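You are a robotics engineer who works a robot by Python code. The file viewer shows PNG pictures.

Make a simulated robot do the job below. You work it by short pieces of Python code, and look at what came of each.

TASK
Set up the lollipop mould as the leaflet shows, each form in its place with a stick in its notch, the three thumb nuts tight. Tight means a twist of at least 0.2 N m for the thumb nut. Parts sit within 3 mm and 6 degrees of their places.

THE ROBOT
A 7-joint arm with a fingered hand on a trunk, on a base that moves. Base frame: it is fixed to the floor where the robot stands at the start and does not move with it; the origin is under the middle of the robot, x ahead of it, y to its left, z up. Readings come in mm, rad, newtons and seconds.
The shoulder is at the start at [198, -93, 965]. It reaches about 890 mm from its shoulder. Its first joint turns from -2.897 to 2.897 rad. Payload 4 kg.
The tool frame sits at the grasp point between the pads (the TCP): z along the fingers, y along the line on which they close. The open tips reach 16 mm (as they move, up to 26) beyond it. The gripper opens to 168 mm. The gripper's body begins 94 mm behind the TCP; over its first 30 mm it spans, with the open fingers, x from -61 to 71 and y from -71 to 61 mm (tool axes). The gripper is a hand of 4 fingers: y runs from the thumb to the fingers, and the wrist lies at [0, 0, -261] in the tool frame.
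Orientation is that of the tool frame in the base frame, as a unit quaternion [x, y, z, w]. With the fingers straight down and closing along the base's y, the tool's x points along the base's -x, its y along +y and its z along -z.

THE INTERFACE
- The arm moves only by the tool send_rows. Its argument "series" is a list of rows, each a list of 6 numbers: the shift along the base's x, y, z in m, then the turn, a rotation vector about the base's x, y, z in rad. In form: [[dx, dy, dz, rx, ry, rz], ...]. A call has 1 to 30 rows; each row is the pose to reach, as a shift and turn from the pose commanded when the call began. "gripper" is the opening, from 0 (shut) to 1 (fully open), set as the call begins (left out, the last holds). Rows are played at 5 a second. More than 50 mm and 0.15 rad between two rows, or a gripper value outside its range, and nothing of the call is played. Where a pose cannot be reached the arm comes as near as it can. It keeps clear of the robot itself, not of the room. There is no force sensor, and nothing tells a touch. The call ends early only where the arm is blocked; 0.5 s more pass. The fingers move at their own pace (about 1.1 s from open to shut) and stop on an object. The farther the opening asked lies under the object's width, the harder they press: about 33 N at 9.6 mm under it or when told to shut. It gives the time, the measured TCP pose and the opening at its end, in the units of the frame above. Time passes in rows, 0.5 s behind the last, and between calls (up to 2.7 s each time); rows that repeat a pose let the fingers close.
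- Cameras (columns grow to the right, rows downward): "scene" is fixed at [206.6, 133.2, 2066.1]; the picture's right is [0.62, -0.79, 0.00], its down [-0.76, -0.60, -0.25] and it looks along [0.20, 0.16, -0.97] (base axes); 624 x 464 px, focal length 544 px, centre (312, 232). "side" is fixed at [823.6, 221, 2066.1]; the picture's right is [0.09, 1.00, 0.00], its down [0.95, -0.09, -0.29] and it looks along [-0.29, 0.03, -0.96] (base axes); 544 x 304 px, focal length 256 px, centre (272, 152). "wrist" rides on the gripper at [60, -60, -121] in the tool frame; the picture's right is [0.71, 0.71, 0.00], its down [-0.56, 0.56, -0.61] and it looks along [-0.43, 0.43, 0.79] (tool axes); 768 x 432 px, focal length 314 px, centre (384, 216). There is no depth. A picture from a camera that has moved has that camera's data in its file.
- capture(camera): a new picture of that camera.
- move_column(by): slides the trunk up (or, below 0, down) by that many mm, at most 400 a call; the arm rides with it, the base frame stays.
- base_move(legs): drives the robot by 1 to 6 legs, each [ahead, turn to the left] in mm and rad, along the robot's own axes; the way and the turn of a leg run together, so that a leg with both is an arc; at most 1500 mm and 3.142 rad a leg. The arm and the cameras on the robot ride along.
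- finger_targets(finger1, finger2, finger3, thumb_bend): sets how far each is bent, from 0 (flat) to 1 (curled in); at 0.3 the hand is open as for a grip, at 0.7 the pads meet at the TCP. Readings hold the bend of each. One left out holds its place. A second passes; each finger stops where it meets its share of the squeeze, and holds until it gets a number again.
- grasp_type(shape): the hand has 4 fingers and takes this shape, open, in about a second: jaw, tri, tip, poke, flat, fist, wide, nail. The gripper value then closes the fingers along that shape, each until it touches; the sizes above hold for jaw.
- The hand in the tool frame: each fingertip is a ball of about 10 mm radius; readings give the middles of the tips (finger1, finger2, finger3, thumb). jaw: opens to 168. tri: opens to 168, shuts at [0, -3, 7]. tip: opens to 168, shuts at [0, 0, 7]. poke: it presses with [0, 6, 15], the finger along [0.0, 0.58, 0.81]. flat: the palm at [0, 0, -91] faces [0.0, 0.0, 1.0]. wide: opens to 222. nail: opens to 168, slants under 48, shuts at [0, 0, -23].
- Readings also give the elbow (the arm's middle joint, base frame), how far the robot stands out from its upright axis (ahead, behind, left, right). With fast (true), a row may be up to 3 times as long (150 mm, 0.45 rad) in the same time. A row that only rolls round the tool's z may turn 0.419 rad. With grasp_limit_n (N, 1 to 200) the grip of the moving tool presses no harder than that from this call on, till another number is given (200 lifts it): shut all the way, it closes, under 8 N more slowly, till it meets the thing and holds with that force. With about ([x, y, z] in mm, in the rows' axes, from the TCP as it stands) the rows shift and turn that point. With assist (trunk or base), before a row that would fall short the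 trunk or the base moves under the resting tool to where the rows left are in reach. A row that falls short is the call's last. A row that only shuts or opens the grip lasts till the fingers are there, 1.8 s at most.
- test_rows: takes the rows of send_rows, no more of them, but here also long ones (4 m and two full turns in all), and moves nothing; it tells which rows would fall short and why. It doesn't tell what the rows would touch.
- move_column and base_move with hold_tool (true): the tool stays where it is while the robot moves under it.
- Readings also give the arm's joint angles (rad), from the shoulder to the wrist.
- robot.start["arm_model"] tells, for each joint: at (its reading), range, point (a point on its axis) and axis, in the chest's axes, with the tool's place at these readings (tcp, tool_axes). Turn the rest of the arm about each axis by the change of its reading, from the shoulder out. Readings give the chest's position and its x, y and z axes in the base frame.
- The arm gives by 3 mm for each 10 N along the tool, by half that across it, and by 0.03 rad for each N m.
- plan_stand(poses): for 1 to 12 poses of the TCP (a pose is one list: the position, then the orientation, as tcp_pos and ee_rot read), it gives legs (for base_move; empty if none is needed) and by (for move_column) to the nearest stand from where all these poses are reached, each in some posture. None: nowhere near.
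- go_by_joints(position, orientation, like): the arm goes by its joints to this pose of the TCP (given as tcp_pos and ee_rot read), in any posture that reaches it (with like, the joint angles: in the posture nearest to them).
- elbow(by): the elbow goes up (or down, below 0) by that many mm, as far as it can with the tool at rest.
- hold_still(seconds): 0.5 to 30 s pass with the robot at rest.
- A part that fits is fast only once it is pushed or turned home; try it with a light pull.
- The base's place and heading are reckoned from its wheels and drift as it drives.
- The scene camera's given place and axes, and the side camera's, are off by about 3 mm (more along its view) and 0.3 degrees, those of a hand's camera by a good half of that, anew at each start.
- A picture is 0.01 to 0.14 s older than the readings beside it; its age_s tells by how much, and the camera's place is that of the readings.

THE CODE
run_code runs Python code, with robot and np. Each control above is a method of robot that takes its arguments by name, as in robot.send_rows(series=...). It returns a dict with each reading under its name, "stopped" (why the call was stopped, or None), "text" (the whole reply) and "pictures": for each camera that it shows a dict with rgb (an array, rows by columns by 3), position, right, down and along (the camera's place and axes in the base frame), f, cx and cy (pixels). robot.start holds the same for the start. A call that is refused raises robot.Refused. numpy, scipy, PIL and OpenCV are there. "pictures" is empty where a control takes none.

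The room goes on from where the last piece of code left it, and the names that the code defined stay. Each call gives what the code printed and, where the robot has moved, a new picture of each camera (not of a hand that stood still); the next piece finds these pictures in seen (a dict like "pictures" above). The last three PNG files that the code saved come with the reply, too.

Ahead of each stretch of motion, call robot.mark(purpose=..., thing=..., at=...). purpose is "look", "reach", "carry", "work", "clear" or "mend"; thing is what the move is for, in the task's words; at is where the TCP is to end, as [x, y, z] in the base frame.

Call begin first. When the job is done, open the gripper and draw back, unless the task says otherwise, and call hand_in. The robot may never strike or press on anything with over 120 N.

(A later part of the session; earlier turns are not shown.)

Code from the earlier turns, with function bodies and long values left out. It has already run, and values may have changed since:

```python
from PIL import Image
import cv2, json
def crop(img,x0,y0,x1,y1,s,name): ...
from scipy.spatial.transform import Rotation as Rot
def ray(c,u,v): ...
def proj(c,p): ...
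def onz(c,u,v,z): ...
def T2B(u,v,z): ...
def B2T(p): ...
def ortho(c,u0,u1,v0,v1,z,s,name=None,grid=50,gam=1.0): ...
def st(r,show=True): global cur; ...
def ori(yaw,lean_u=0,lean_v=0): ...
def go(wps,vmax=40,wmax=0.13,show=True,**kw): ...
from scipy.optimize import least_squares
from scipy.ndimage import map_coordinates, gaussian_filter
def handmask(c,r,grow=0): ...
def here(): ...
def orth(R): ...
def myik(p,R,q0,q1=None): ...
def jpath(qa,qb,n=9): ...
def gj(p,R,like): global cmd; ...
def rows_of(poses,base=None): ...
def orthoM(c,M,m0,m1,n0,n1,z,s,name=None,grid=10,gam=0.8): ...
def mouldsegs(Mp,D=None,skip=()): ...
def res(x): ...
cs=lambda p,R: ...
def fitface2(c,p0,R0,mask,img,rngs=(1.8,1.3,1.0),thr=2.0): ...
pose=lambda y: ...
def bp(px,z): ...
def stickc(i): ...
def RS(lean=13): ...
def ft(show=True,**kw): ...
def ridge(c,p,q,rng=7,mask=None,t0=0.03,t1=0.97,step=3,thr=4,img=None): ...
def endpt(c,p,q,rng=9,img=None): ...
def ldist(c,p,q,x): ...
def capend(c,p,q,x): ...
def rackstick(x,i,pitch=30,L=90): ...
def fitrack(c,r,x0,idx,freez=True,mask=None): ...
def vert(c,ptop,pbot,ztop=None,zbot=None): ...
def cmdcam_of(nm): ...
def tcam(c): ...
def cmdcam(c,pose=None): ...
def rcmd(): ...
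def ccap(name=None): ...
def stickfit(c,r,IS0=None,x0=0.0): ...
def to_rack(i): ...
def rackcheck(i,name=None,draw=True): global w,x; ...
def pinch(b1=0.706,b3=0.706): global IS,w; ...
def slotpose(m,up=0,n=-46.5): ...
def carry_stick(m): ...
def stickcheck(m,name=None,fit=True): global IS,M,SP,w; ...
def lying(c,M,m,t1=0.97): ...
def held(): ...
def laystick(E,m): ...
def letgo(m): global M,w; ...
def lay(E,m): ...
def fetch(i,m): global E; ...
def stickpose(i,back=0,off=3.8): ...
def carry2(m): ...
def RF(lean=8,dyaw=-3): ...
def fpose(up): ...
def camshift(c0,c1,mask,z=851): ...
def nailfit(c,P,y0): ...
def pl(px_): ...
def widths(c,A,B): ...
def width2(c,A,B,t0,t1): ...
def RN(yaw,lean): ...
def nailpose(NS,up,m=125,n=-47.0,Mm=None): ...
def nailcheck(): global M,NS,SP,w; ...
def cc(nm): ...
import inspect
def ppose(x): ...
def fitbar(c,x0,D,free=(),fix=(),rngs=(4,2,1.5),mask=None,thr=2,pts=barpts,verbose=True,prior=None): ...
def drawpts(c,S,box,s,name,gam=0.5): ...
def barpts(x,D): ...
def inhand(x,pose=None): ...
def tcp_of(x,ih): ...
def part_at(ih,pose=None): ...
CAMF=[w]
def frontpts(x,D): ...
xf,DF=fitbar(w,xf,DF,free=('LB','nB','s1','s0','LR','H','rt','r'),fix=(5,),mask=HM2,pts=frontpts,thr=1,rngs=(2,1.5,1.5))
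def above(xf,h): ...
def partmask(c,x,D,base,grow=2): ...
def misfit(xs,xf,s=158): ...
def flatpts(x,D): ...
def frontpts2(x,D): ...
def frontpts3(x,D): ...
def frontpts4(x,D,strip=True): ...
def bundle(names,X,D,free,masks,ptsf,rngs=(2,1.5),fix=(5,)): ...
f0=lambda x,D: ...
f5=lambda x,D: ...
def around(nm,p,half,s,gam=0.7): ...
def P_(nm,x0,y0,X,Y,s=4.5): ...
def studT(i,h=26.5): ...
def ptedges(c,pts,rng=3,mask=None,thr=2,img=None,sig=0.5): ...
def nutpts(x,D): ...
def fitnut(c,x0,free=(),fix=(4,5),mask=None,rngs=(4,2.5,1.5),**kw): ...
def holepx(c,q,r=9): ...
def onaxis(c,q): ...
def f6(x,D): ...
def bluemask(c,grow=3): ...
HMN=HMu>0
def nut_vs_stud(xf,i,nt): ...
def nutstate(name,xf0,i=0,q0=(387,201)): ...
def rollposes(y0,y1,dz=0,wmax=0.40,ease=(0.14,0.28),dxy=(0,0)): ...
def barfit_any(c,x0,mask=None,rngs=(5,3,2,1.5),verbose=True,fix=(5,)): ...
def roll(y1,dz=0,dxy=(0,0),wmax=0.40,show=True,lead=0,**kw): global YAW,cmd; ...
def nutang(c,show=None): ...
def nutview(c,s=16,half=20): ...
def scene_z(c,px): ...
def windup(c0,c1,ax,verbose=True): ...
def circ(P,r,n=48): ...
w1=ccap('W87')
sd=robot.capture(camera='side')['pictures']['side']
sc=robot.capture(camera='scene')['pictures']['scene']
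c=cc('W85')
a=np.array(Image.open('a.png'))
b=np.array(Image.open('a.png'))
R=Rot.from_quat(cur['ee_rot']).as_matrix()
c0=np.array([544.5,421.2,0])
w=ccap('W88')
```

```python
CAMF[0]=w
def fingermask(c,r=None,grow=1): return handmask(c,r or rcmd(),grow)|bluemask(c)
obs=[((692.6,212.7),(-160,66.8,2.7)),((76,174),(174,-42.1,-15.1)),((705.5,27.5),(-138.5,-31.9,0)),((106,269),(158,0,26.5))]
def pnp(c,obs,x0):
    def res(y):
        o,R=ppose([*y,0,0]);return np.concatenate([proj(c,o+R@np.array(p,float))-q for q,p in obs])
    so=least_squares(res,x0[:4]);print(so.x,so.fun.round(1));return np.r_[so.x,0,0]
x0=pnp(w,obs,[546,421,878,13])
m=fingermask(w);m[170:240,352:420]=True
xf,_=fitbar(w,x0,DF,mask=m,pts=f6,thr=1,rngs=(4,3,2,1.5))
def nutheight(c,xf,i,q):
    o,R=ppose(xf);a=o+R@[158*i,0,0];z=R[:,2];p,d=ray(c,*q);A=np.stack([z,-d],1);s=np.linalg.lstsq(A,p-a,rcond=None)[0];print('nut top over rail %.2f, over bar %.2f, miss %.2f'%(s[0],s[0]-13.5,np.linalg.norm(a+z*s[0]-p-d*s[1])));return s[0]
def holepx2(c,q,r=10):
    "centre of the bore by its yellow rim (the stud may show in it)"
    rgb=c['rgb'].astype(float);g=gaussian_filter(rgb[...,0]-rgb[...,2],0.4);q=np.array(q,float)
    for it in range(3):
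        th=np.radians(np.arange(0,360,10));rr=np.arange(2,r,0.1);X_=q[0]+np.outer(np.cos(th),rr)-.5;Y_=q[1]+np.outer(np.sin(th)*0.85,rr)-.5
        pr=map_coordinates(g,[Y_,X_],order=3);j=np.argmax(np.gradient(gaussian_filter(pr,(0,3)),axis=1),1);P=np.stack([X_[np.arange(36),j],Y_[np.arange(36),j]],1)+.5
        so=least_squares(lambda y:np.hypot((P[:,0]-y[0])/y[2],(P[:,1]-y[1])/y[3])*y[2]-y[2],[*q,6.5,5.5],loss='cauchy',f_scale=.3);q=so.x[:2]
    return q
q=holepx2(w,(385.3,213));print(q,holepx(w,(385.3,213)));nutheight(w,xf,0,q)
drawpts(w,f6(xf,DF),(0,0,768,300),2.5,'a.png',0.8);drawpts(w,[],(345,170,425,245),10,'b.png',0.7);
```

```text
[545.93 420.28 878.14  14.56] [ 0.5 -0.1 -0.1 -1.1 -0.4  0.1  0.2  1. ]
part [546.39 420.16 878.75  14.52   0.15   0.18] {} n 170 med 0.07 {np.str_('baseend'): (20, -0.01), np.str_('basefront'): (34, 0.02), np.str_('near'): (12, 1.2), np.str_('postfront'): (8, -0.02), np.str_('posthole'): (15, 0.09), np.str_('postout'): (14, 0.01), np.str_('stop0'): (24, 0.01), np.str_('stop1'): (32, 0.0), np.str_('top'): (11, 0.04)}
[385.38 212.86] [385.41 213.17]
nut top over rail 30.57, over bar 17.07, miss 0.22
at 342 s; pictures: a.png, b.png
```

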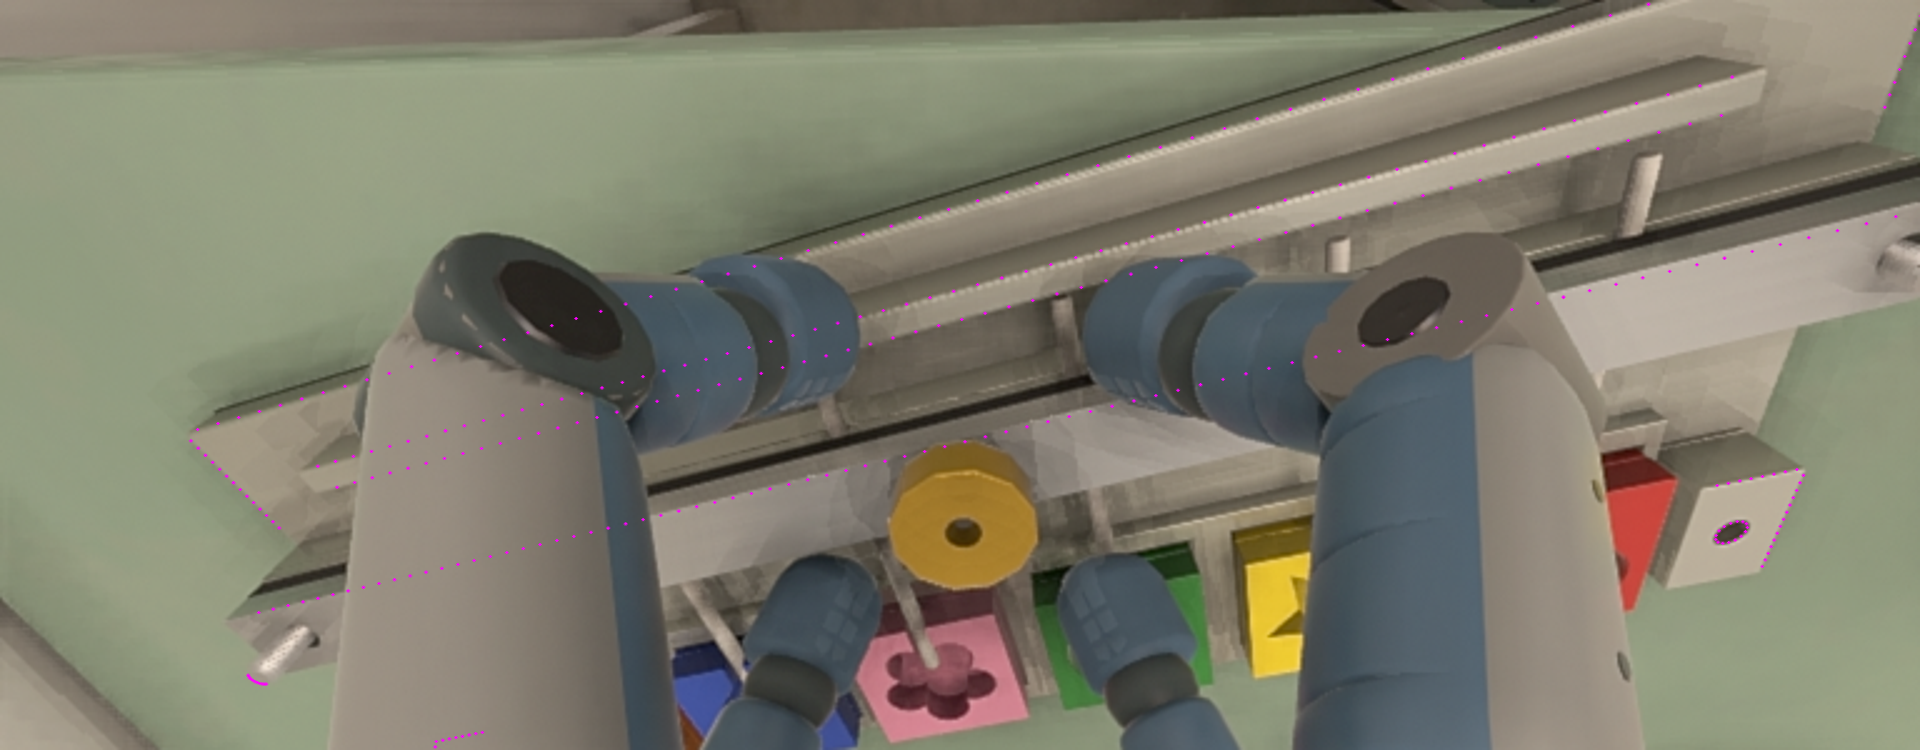

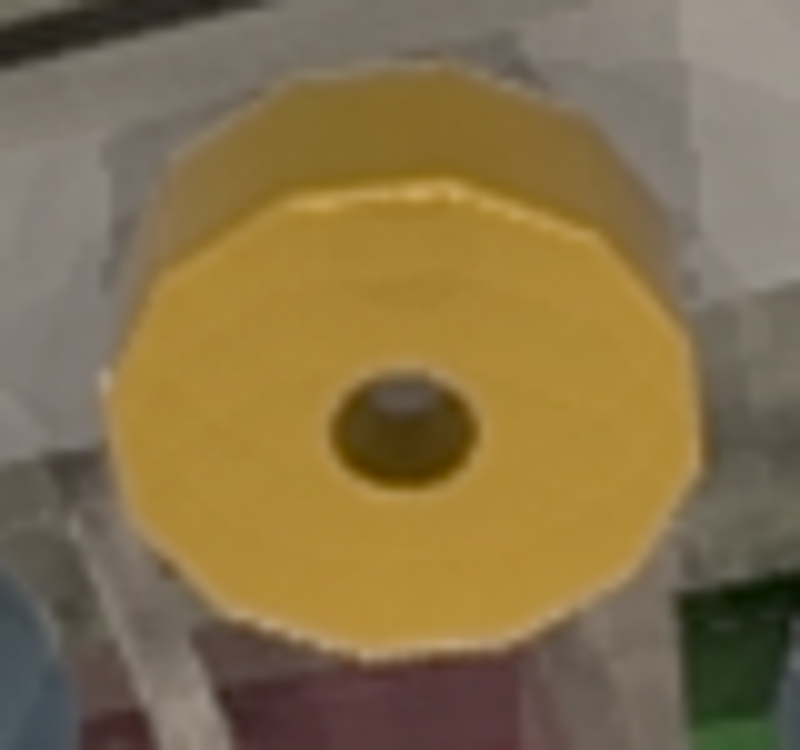

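```python
c0=np.array([544.8,420.4,899.3])
go([(c0,ori(129)),(c0,ori(113))],vmax=6,wmax=0.035);YAW=113
w=ccap('W89');CAMF[0]=w;Image.fromarray(w['rgb']).resize((1536,864),Image.LANCZOS).save('a.png')
R=Rot.from_quat(cur['ee_rot']).as_matrix();print(np.degrees(Rot.from_matrix(R@cmd[1].T).as_rotvec()))
```

```text
t 345.5 stop None | tcpT [542.77 421.11 905.1 ] z [-0.  0. -1.] y [-0.43  0.9   0.  ] gap 64.5
  q [-0.01  0.89  0.21  2.2   0.    0.73 -1.7 ] bend [0.53, 0.55, 0.54, 0.55] tips [[45.0, -0.3, 7.0], [-0.5, 40.7, 6.6], [-42.9, -0.3, 6.9], [-0.8, -39.9, 6.5]] trunk [-588.0, 2.0] base [204.5, -23.0, 0.513]
[ 0.11 -0.02  2.56]
at 346 s; pictures: scene, wrist, side, a.png
```

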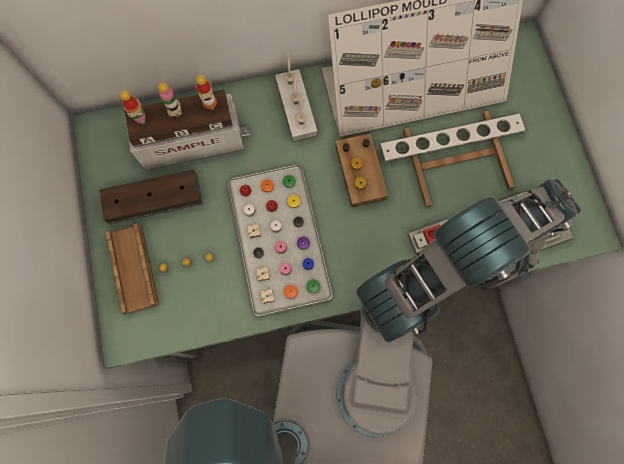

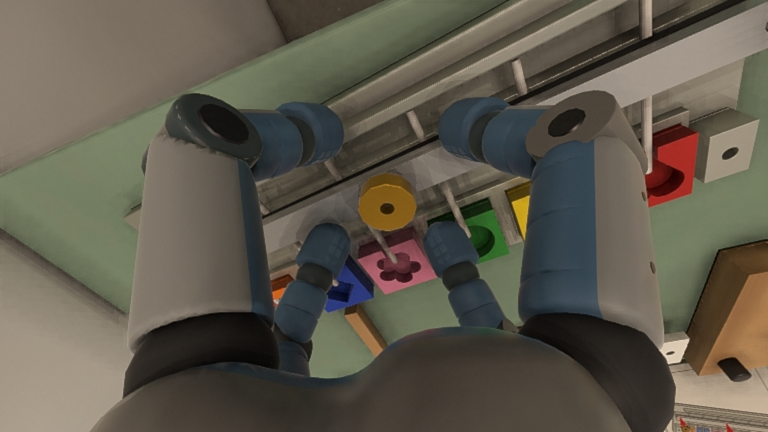

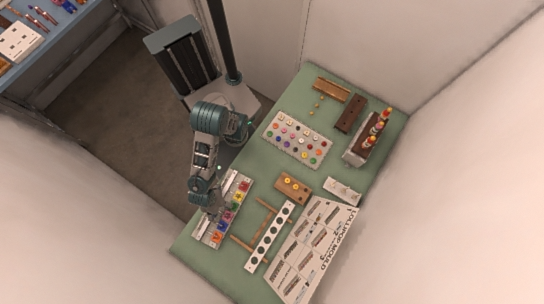

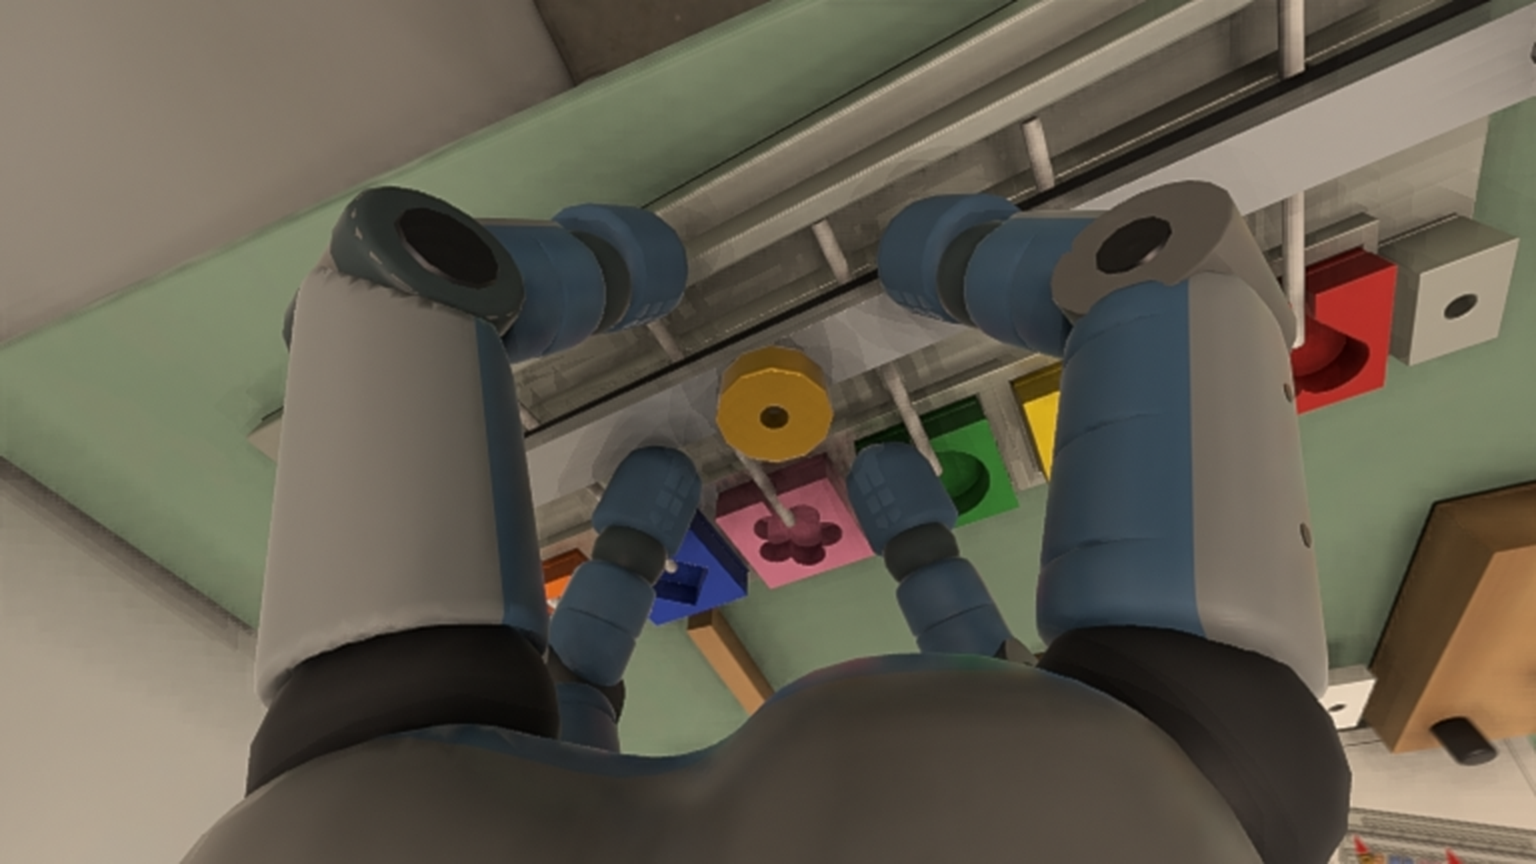

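```python
Rr=Rot.from_quat(cur['ee_rot']).as_matrix();wr=cmdcam(w,(np.array(cur['tcp_pos']),Rr));CAMF[0]=wr
obs=[((730.5,153.2),(-160,66.8,2.7)),((124.5,218.5),(174,-42.1,-15.1)),((387,208.7),(0,0,30.5))]
x0=pnp(wr,obs,[544,421,878,6])
m=fingermask(wr,cur);m[170:240,352:420]=True
xf,_=fitbar(wr,x0,DF,mask=m,pts=f6,thr=1,rngs=(4,3,2,1.5))
orthoM(wr,np.array([*B2T(ppose(xf)[0]+ppose(xf)[1]@[0,66.9,0])[:2],np.radians(xf[3]),xf[2]-877.5]),-180,60,-115,30,877,6,'a.png');
```

```text
[543.61 421.12 879.53   7.9 ] [-0.6 -0.4 -0.8  0.7  1.1 -0.1]
part [543.69 421.54 876.71   8.    -0.94   0.41] {} n 135 med 0.15 {np.str_('basefront'): (17, 0.39), np.str_('near'): (32, 0.13), np.str_('postfront'): (8, -0.02), np.str_('posthole'): (15, 0.12), np.str_('postout'): (14, -0.06), np.str_('stop0'): (26, 0.21), np.str_('stop1'): (23, -0.13)}
at 346 s; pictures: a.png
```

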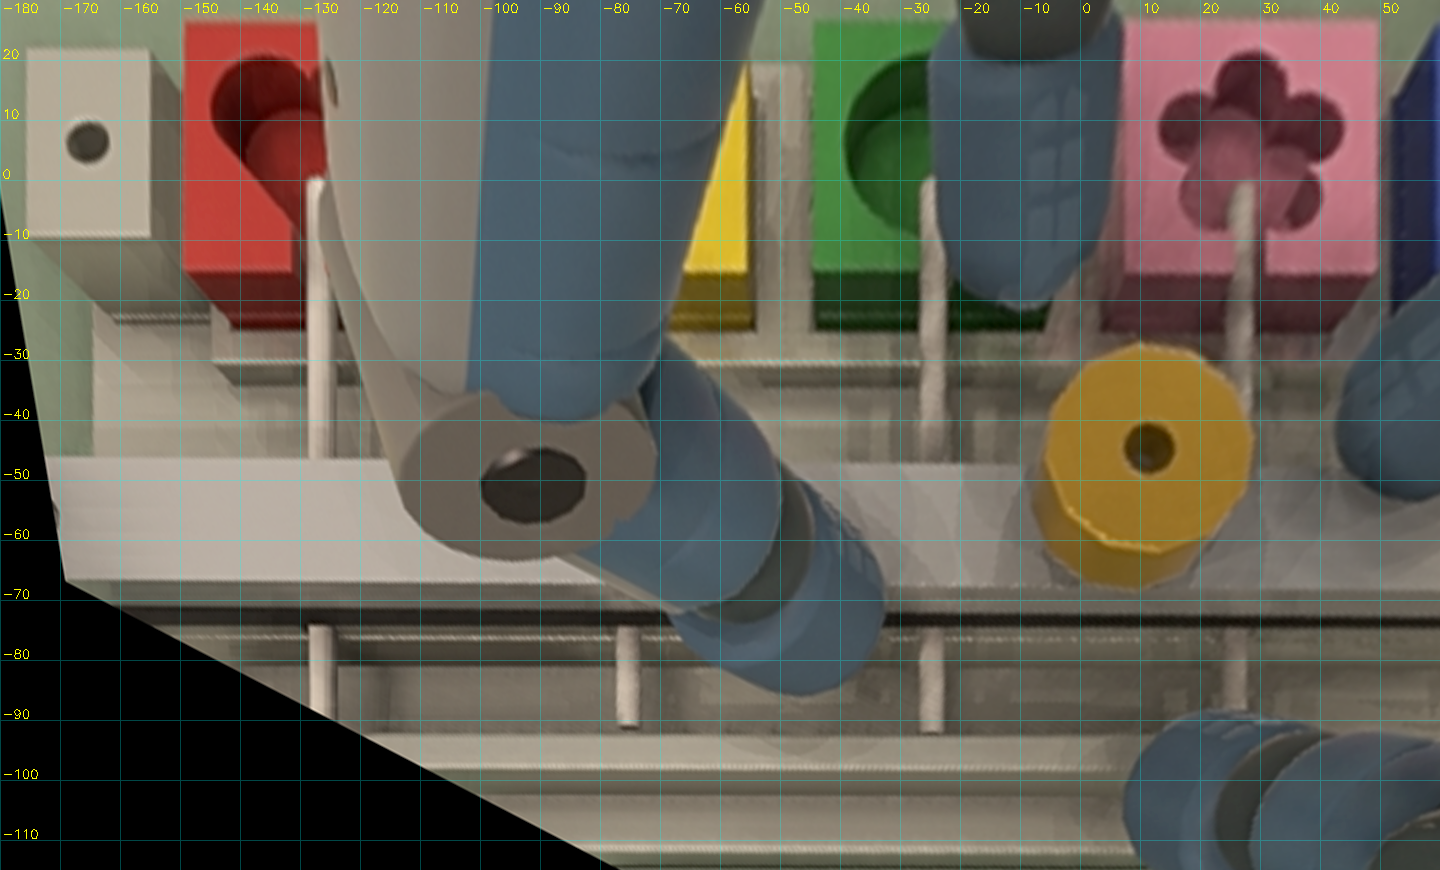

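```python
c0=np.array([543.3,421.2,0])
go([(c0+[0,0,905.5],ori(119)),(c0+[0,0,914],ori(128)),(c0+[0,0,915],ori(143))],vmax=8,wmax=0.1);YAW=143
w=ccap('W90');CAMF[0]=w;Image.fromarray(w['rgb']).resize((1536,864),Image.LANCZOS).save('a.png')
m=fingermask(w,cur);m[160:240,352:420]=True
xf,_=fitbar(w,[543.7,421.3,878.3,8,0,0],DF,mask=m,pts=f6,thr=1,rngs=(6,4,3,2,1.5))
def Mof(xf):
    o,R=ppose(xf);return np.array([*B2T(o+R@[0,66.9,0])[:2],np.radians(xf[3]),xf[2]-877.5])
orthoM(w,Mof(xf),-180,180,-115,30,877,5,'b.png');
```

```text
t 347.9 stop None | tcpT [542.13 421.1  914.8 ] z [ 0.  0. -1.] y [-0.8  0.6 -0. ] gap 64.1
  q [ 0.05  0.81  0.15  2.23  0.    0.76 -2.16] bend [0.55, 0.55, 0.55, 0.55] tips [[41.4, 0.4, 6.3], [-0.5, 40.7, 6.6], [-40.6, -0.3, 6.2], [-0.8, -39.9, 6.5]] trunk [-588.0, 2.0] base [204.5, -23.0, 0.513]
part [545.42 421.93 877.68   6.39   0.1    0.05] {} n 154 med 0.11 {np.str_('baseend'): (28, -0.0), np.str_('basefront'): (56, -0.02), np.str_('end'): (9, -0.06), np.str_('near'): (5, 0.1), np.str_('postfront'): (1, -0.24), np.str_('postout'): (2, -0.04), np.str_('stop0'): (14, -0.0), np.str_('stop1'): (17, 0.01), np.str_('top'): (22, 0.0)}
at 348 s; pictures: scene, wrist, side, a.png, b.png
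```

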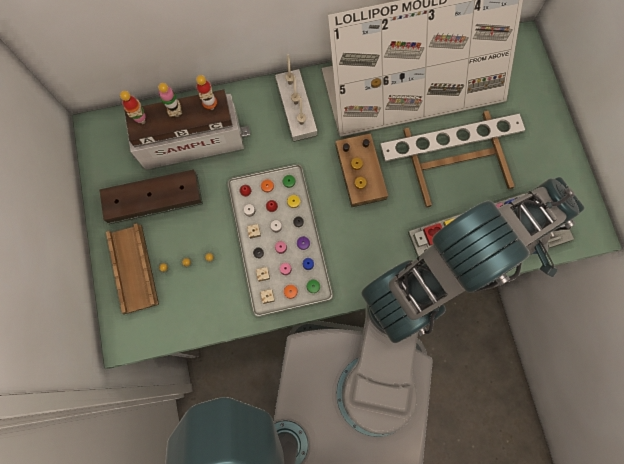

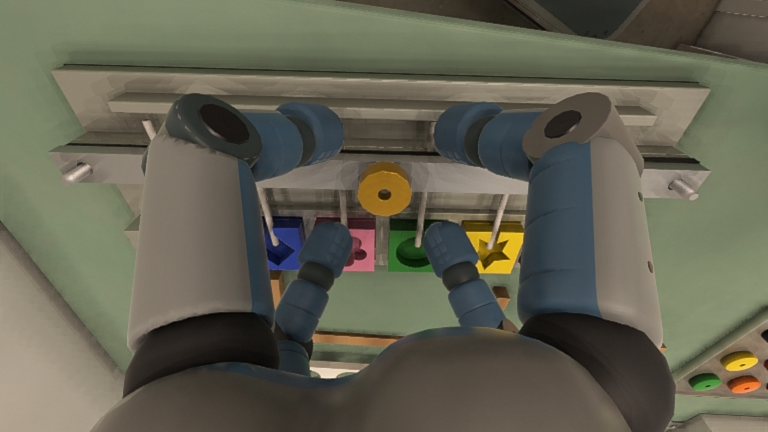

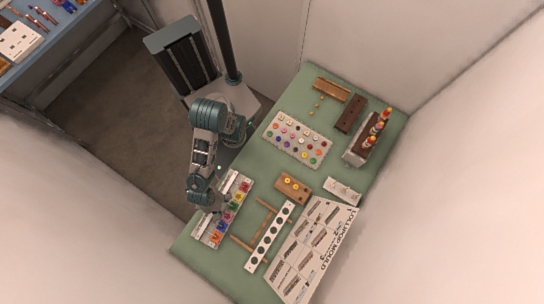

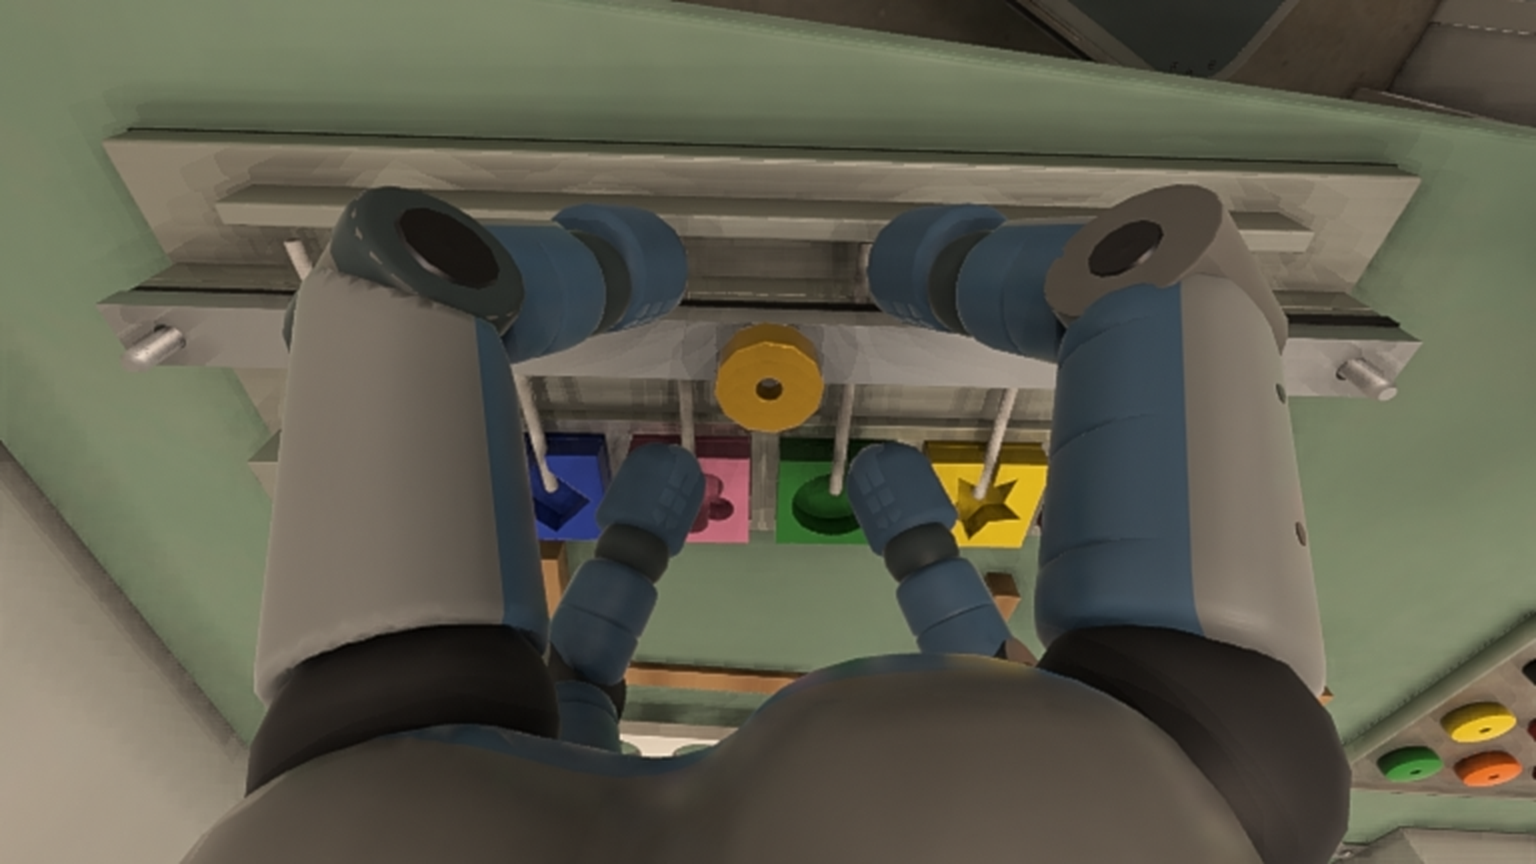

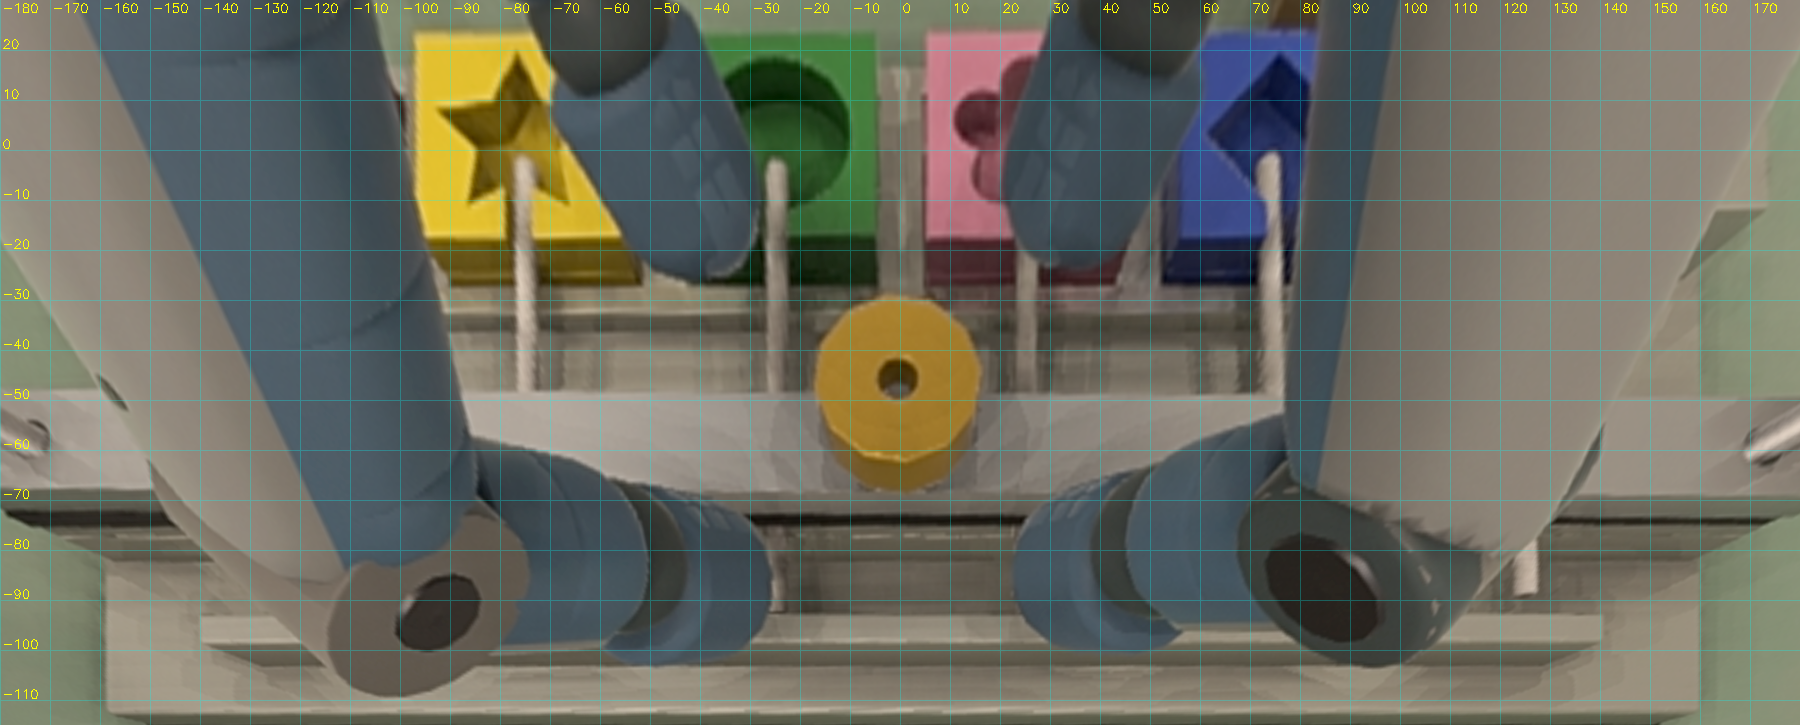

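```python
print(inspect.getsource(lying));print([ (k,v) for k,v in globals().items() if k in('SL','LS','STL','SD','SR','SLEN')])
XF=xf.copy();w90=w
c76=cc('W76');CAMF[0]=c76;x76,_=fitbar(c76,[543.42,419.83,878.62,-1.1,0.22,0.09],DF,mask=HMN,pts=f6,thr=1,rngs=(2,1.5),verbose=False)
def orthoF(c,xf,m0,m1,n0,n1,z,s,grid=5,gam=0.8):
    o,R=ppose(xf);ms=np.arange(m0,m1,1/s)+.5/s;ns=np.arange(n1,n0,-1/s)-.5/s;mm,nn=np.meshgrid(ms,ns)
    Pp=o+mm[...,None]*R[:,0]+(nn[...,None]+66.9)*R[:,1]+(z-877.5)*R[:,2];px=proj(c,Pp).astype(np.float32)-.5
    im=cv2.remap(c['rgb'],px[...,0],px[...,1],cv2.INTER_CUBIC);im=(255*(im/255.)**gam).astype(np.uint8)
    for g in np.arange(np.ceil(n0/grid)*grid,n1,grid):
        y=int((n1-g)*s);cv2.line(im,(0,y),(14,y),(0,255,255),1);cv2.line(im,(im.shape[1]-14,y),(im.shape[1],y),(0,255,255),1);cv2.putText(im,'%g'%g,(16,y+4),0,0.42,(255,255,0),1)
    return im
r1=np.hstack([orthoF(c76,x76,m-9,m+9,-101,-80,877.5,14) for m in range(-125,126,50)])
r2=np.hstack([orthoF(w90,XF,m-9,m+9,-101,-80,877.5,14) for m in range(-125,126,50)])
r3=np.hstack([orthoF(w90,XF,m-9,m+9,-12,9,878.7,14) for m in range(-125,126,50)])
r4=np.hstack([orthoF(c76,x76,m-9,m+9,-12,9,878.7,14) for m in range(-125,126,50)])
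Image.fromarray(np.vstack([r1,r2,r3,r4])).save('a.png')
```

```text
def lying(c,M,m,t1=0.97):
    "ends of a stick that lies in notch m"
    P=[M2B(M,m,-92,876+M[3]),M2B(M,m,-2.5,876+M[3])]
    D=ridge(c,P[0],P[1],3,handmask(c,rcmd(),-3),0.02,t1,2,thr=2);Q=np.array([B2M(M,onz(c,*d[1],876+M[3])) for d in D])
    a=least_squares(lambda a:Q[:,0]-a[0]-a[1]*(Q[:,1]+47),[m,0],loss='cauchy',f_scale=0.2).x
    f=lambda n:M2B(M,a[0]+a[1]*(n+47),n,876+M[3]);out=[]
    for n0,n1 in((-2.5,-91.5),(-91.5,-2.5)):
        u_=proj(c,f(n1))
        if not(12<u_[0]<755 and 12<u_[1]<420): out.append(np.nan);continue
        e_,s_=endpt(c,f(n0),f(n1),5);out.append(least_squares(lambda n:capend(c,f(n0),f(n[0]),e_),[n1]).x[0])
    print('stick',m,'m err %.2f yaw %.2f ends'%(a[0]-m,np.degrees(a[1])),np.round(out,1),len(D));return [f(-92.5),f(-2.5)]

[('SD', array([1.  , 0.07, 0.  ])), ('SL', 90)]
at 348 s; pictures: a.png
```

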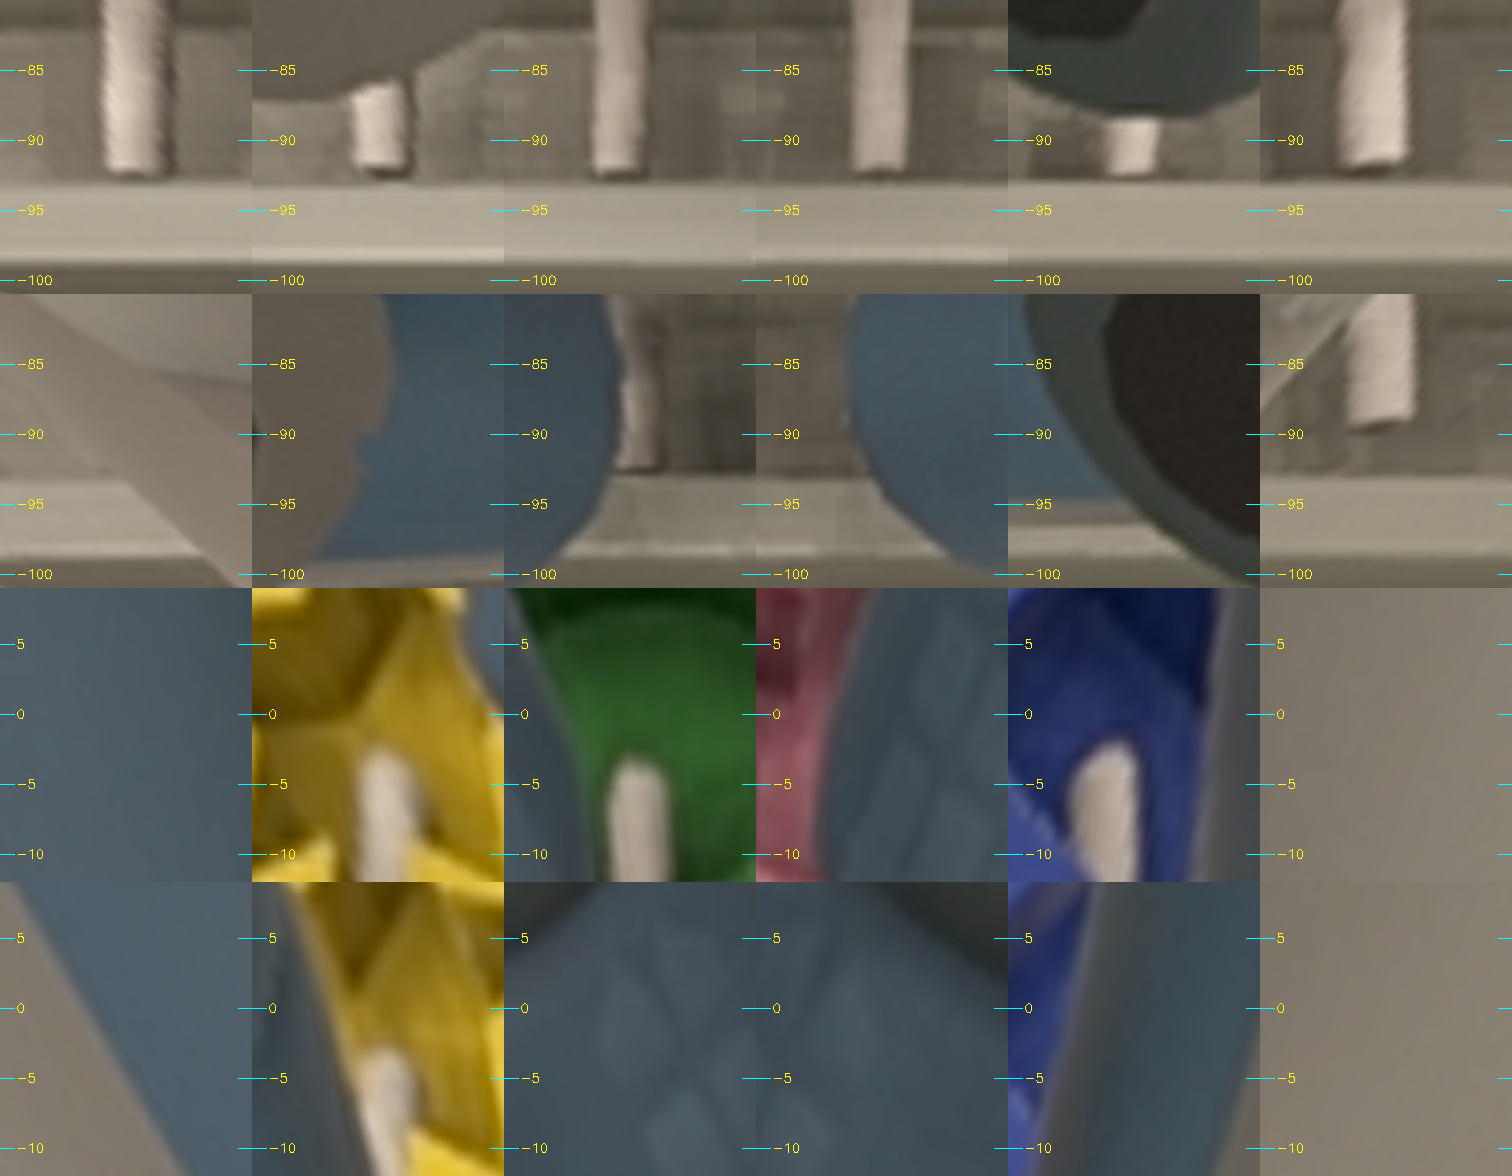

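```python
def FT(m,n,z,xf=None):
    o,R=ppose(XF if xf is None else xf);return B2T(o+R@[m,n+66.9,z-877.5])
ym=XF[3];Rd=ori(135+ym,8*np.sin(np.radians(ym)),-8*np.cos(np.radians(ym)))
off=np.array([17.7-0.5,-17.7-0.5,6.5])
def tcpat(pt,R,off): return pt-B2T(R@off)
ph=tcpat(FT(100,-35,893.5),Rd,off);print(ph)
robot.mark(purpose='mend',thing='stick',at=T2B(*tcpat(FT(100,-40,887.5),Rd,off)).tolist())
h=here()
go([(h+[1,1,13],cmd[1]),(np.array([ph[0]-22,ph[1]-6,930]),Rd),(ph+[0,0,14],Rd),(ph,Rd)],vmax=20,gripper=0.305)
w=ccap('W91');CAMF[0]=w;Image.fromarray(w['rgb']).resize((1536,864),Image.LANCZOS).save('a.png')
m=fingermask(w,cur)
xf,_=fitbar(w,XF,DF,mask=m,pts=f6,thr=1,rngs=(6,4,3,2,1.5))
def tipsF(xf):
    o,R=ppose(xf);return np.array([R.T@(cmd[0]+cmd[1]@(np.array(t)+[-.5,-.5,0])-o)+[0,-66.9,877.5] for t in cur['fingertips']])
print(tipsF(xf))
```

```text
[637.86 488.39 903.81]
t 350.2 stop None | tcpT [637.71 489.14 903.5 ] z [-0.01  0.14 -0.99] y [-0.78  0.62  0.1 ] gap 50.8
  q [ 0.14  0.74  0.48  1.81 -0.2   0.82 -2.  ] bend [0.58, 0.58, 0.58, 0.58] tips [[34.9, -0.6, 6.3], [0.2, 35.1, 6.5], [-35.1, 0.2, 6.9], [-0.2, -35.3, 7.2]] trunk [-588.0, 2.0] base [204.5, -23.0, 0.513]
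part [546.54 429.09 869.37  -2.55  25.42  24.4 ] {} n 68 med 0.16 {np.str_('baseend'): (3, 0.08), np.str_('near'): (52, 0.01), np.str_('postfront'): (4, -1.04), np.str_('posthole'): (2, -1.38), np.str_('postout'): (2, 0.65), np.str_('stop0'): (2, 0.69), np.str_('top'): (3, 0.58)}
[[ 72.98 -37.18 855.97]
 [ 68.32  11.09 844.69]
 [112.41   9.59 821.93]
 [116.59 -38.78 832.91]]
at 350 s; pictures: scene, wrist, side, a.png
```

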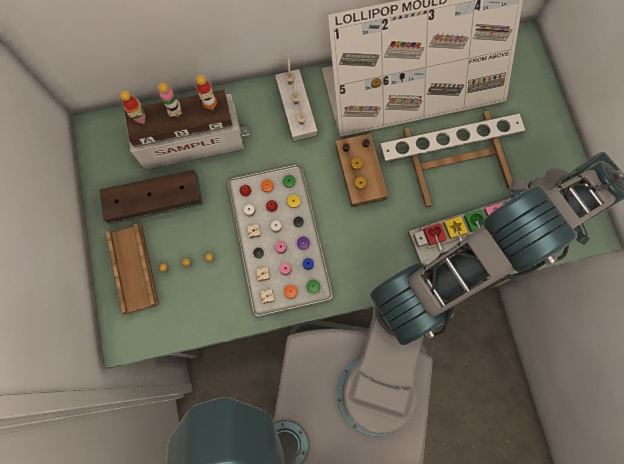

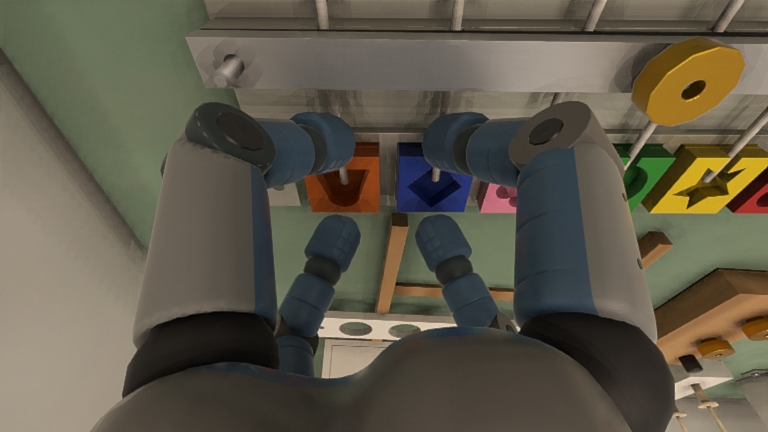

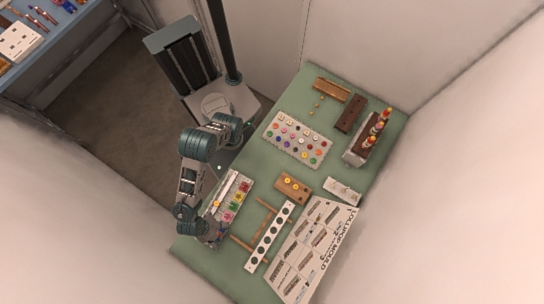

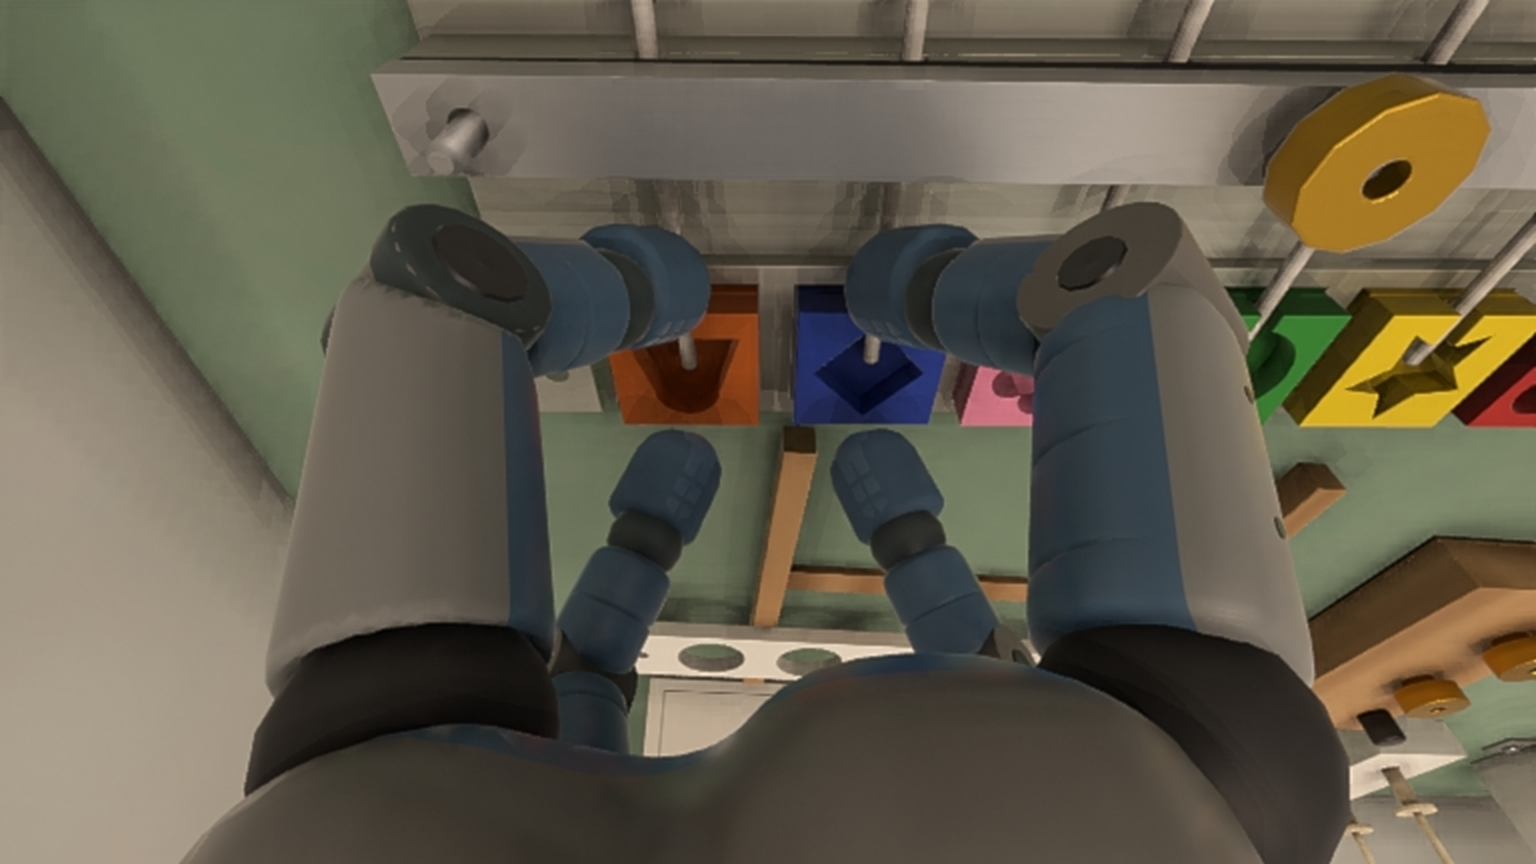

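```python
obs=[((220.3,81),(158,0,26.5)),(holepx2(w,(693.5,90),16),(0,0,30.5)),((186,37.5),(172,-9,13.5)),((205.5,88),(172,9,13.5))]
x0=pnp(w,obs,XF)
def formpts(x,D):
    o,R=ppose(x);e=np.eye(3);S=[];add=lambda p,t,i,sg,tag:S.append((o+R@np.array(p,float),R@np.array(t,float),R@np.array(i,float),sg,tag))
    for m in range(-125,126,50):
        for a in np.linspace(-17,17,12): add((m+a,66.9+20.5,2.5),e[0],-e[1],0,'formback')
    for a in np.linspace(20,168,40): add((a,9,13.5),e[0],-e[1],-1,'barfar');add((a,-9,13.5),e[0],e[1],-1,'barnear')
    return S
xf=x0;S=formpts(xf,DF)+[(ppose(xf)[0]+ppose(xf)[1]@[m+a,66.9+b,2.5],) for m in range(-125,126,50) for a in(-20.5,20.5) for b in np.linspace(-20.5,20.5,8)]
S+=circ(T2B(*FT(158,-66.9,904,xf)),2,12)
drawpts(w,S,(170,0,768,230),3.2,'a.png',0.8);print(tipsF(xf))
```

```text
[573.94 167.19 764.63   6.39] [-5.82e+03 -3.22e+04  5.45e+08  1.76e+08 -3.80e+03 -1.80e+04 -1.02e+03 -5.10e+03]
[[  75.71  221.22 1006.95]
 [  75.01  270.54 1013.68]
 [ 124.64  270.88 1013.33]
 [ 125.07  221.62 1006.1 ]]
at 350 s; pictures: a.png
```

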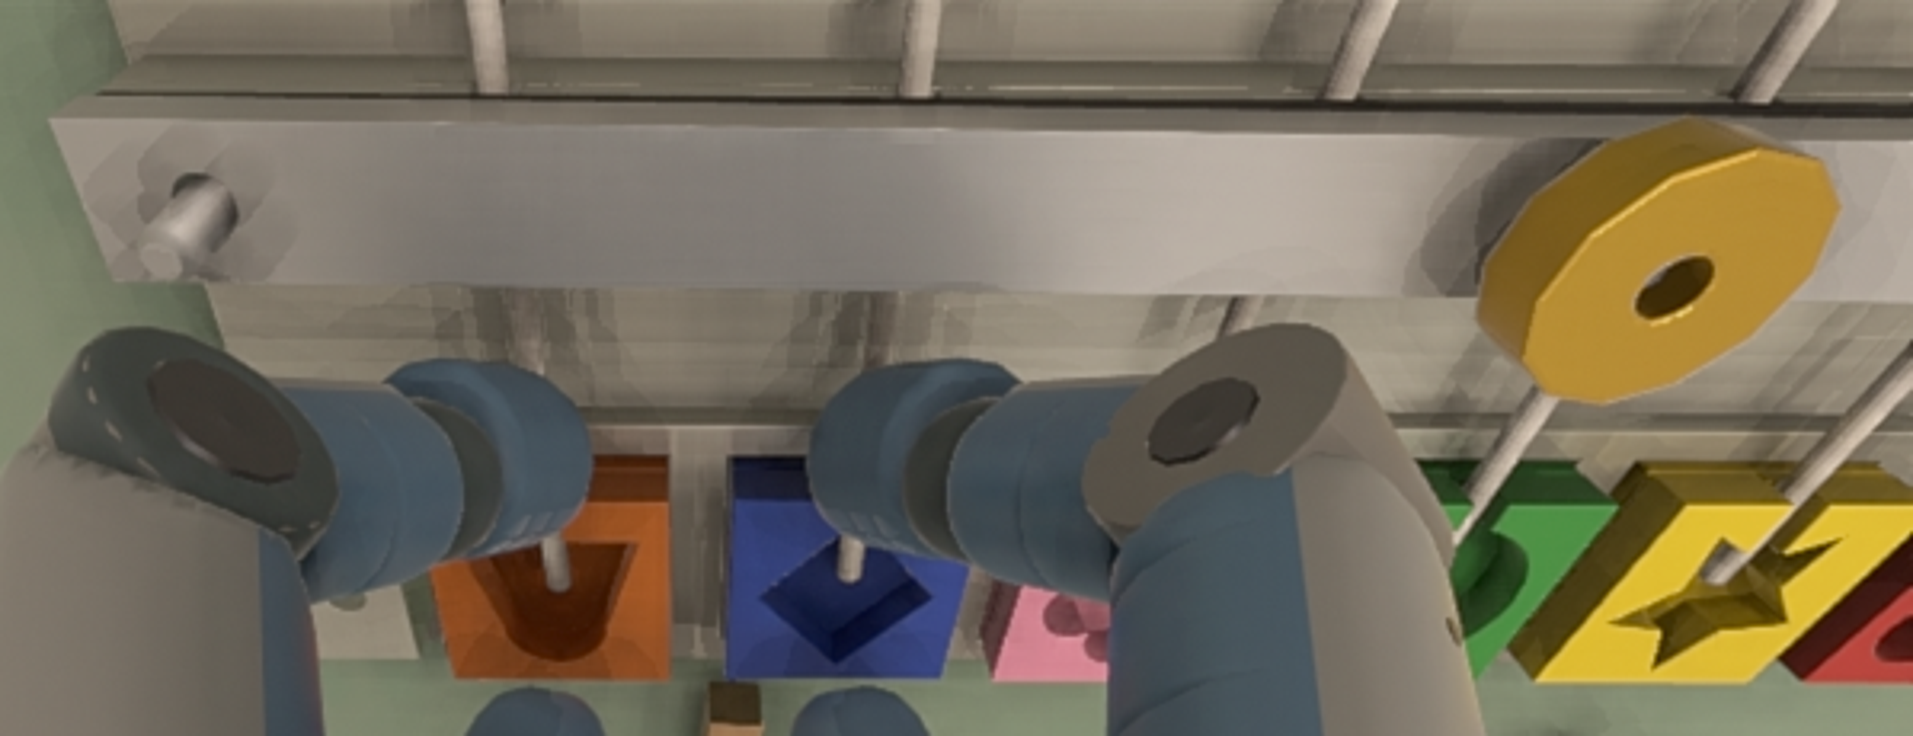

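```python
cp_=lambda X,Y:(170+X/3.2,Y/3.2)
def res(y):
    o,R=ppose([*y[:4],0,0]);h=y[4]
    ob=[(cp_(163,261),(158,0,26.5)),(cp_(1674,288),(0,0,30.5))]+[(cp_(X,Y),(m+a*h,66.9+b*h,2.5)) for X,Y,m,a,b in[(455,679,125,1,1),(669,680,125,-1,1),(727,679,75,1,1),(943,680,75,-1,1),(996,680,25,1,1),(1537,682,-75,1,1),(1746,682,-75,-1,1),(1684,505,-75,1,-1),(669,502,125,-1,-1)]]
    return np.concatenate([proj(w,o+R@np.array(p,float))-q for q,p in ob])
so=least_squares(res,[*XF[:4],20.5]);print(so.x,so.fun.round(1));xf=np.r_[so.x[:4],0,0];print(tipsF(xf))
o,R=ppose(xf)
for q in[cp_(560,591),cp_(850,581),cp_(1713,584)]: print((R.T@(onz(w,*q,xf[2]+1.2)-o)+[0,-66.9,877.5]).round(1))
```

```text
[544.62 421.07 878.91   6.03  19.78] [ 0.6  0.5 -0.  -0.2  0.1 -0.4  0.1 -0.4 -0.4 -0.  -1.1 -0.1 -0.1 -0.  -0.9  0.1  0.2  0.3  1.4  0.2 -0.4 -0.3]
[[ 76.4  -33.87 892.66]
 [ 75.38  15.45 899.39]
 [125.02  16.09 899.04]
 [125.75 -33.16 891.82]]
[123.9  -0.2 878.7]
[ 74.4  -2.7 878.7]
[-72.6  -2.8 878.7]
at 350 s; pictures: none, as the robot has not moved
```

```python
def dF(dm,dn,dz,xf=None):
    a=np.radians((XF if xf is None else xf)[3]);return np.array([np.cos(a)*dm-np.sin(a)*dn,np.sin(a)*dm+np.cos(a)*dn,dz])
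h=here();w0=w
go([(h+dF(-1.2,0,-3),Rd),(h+dF(-1.2,-0.2,-5.3),Rd),(h+dF(-1.2,-5.5,-5.4),Rd)],vmax=2.2)
w=ccap('W92')
mk=np.zeros((432,768),bool);mk[5:100,180:760]=True;mk[140:215,630:765]=True
d=camshift(w0,w,mk,885)
xf2=xf.copy();xf2[:3]-=d
Image.fromarray(np.vstack([orthoF(w0,xf,50,150,-15,22,878.7,14),orthoF(w,xf2,50,150,-15,22,878.7,14)])).save('a.png');print(tipsF(xf2))
```

```text
t 351.8 stop None | tcpT [636.25 483.38 898.4 ] z [-0.01  0.14 -0.99] y [-0.78  0.62  0.1 ] gap 50.8
  q [ 0.14  0.75  0.47  1.83 -0.2   0.8  -2.02] bend [0.58, 0.58, 0.58, 0.58] tips [[34.9, -0.6, 6.3], [0.2, 35.1, 6.5], [-35.1, 0.2, 6.9], [-0.2, -35.3, 7.2]] trunk [-588.0, 2.0] base [204.5, -23.0, 0.513]
extra camera motion [-0.84  0.36  1.11] 181 0.83
[[ 74.44 -38.93 888.37]
 [ 73.42  10.39 895.1 ]
 [123.06  11.03 894.75]
 [123.79 -38.22 887.53]]
at 352 s; pictures: scene, wrist, side, a.png
```

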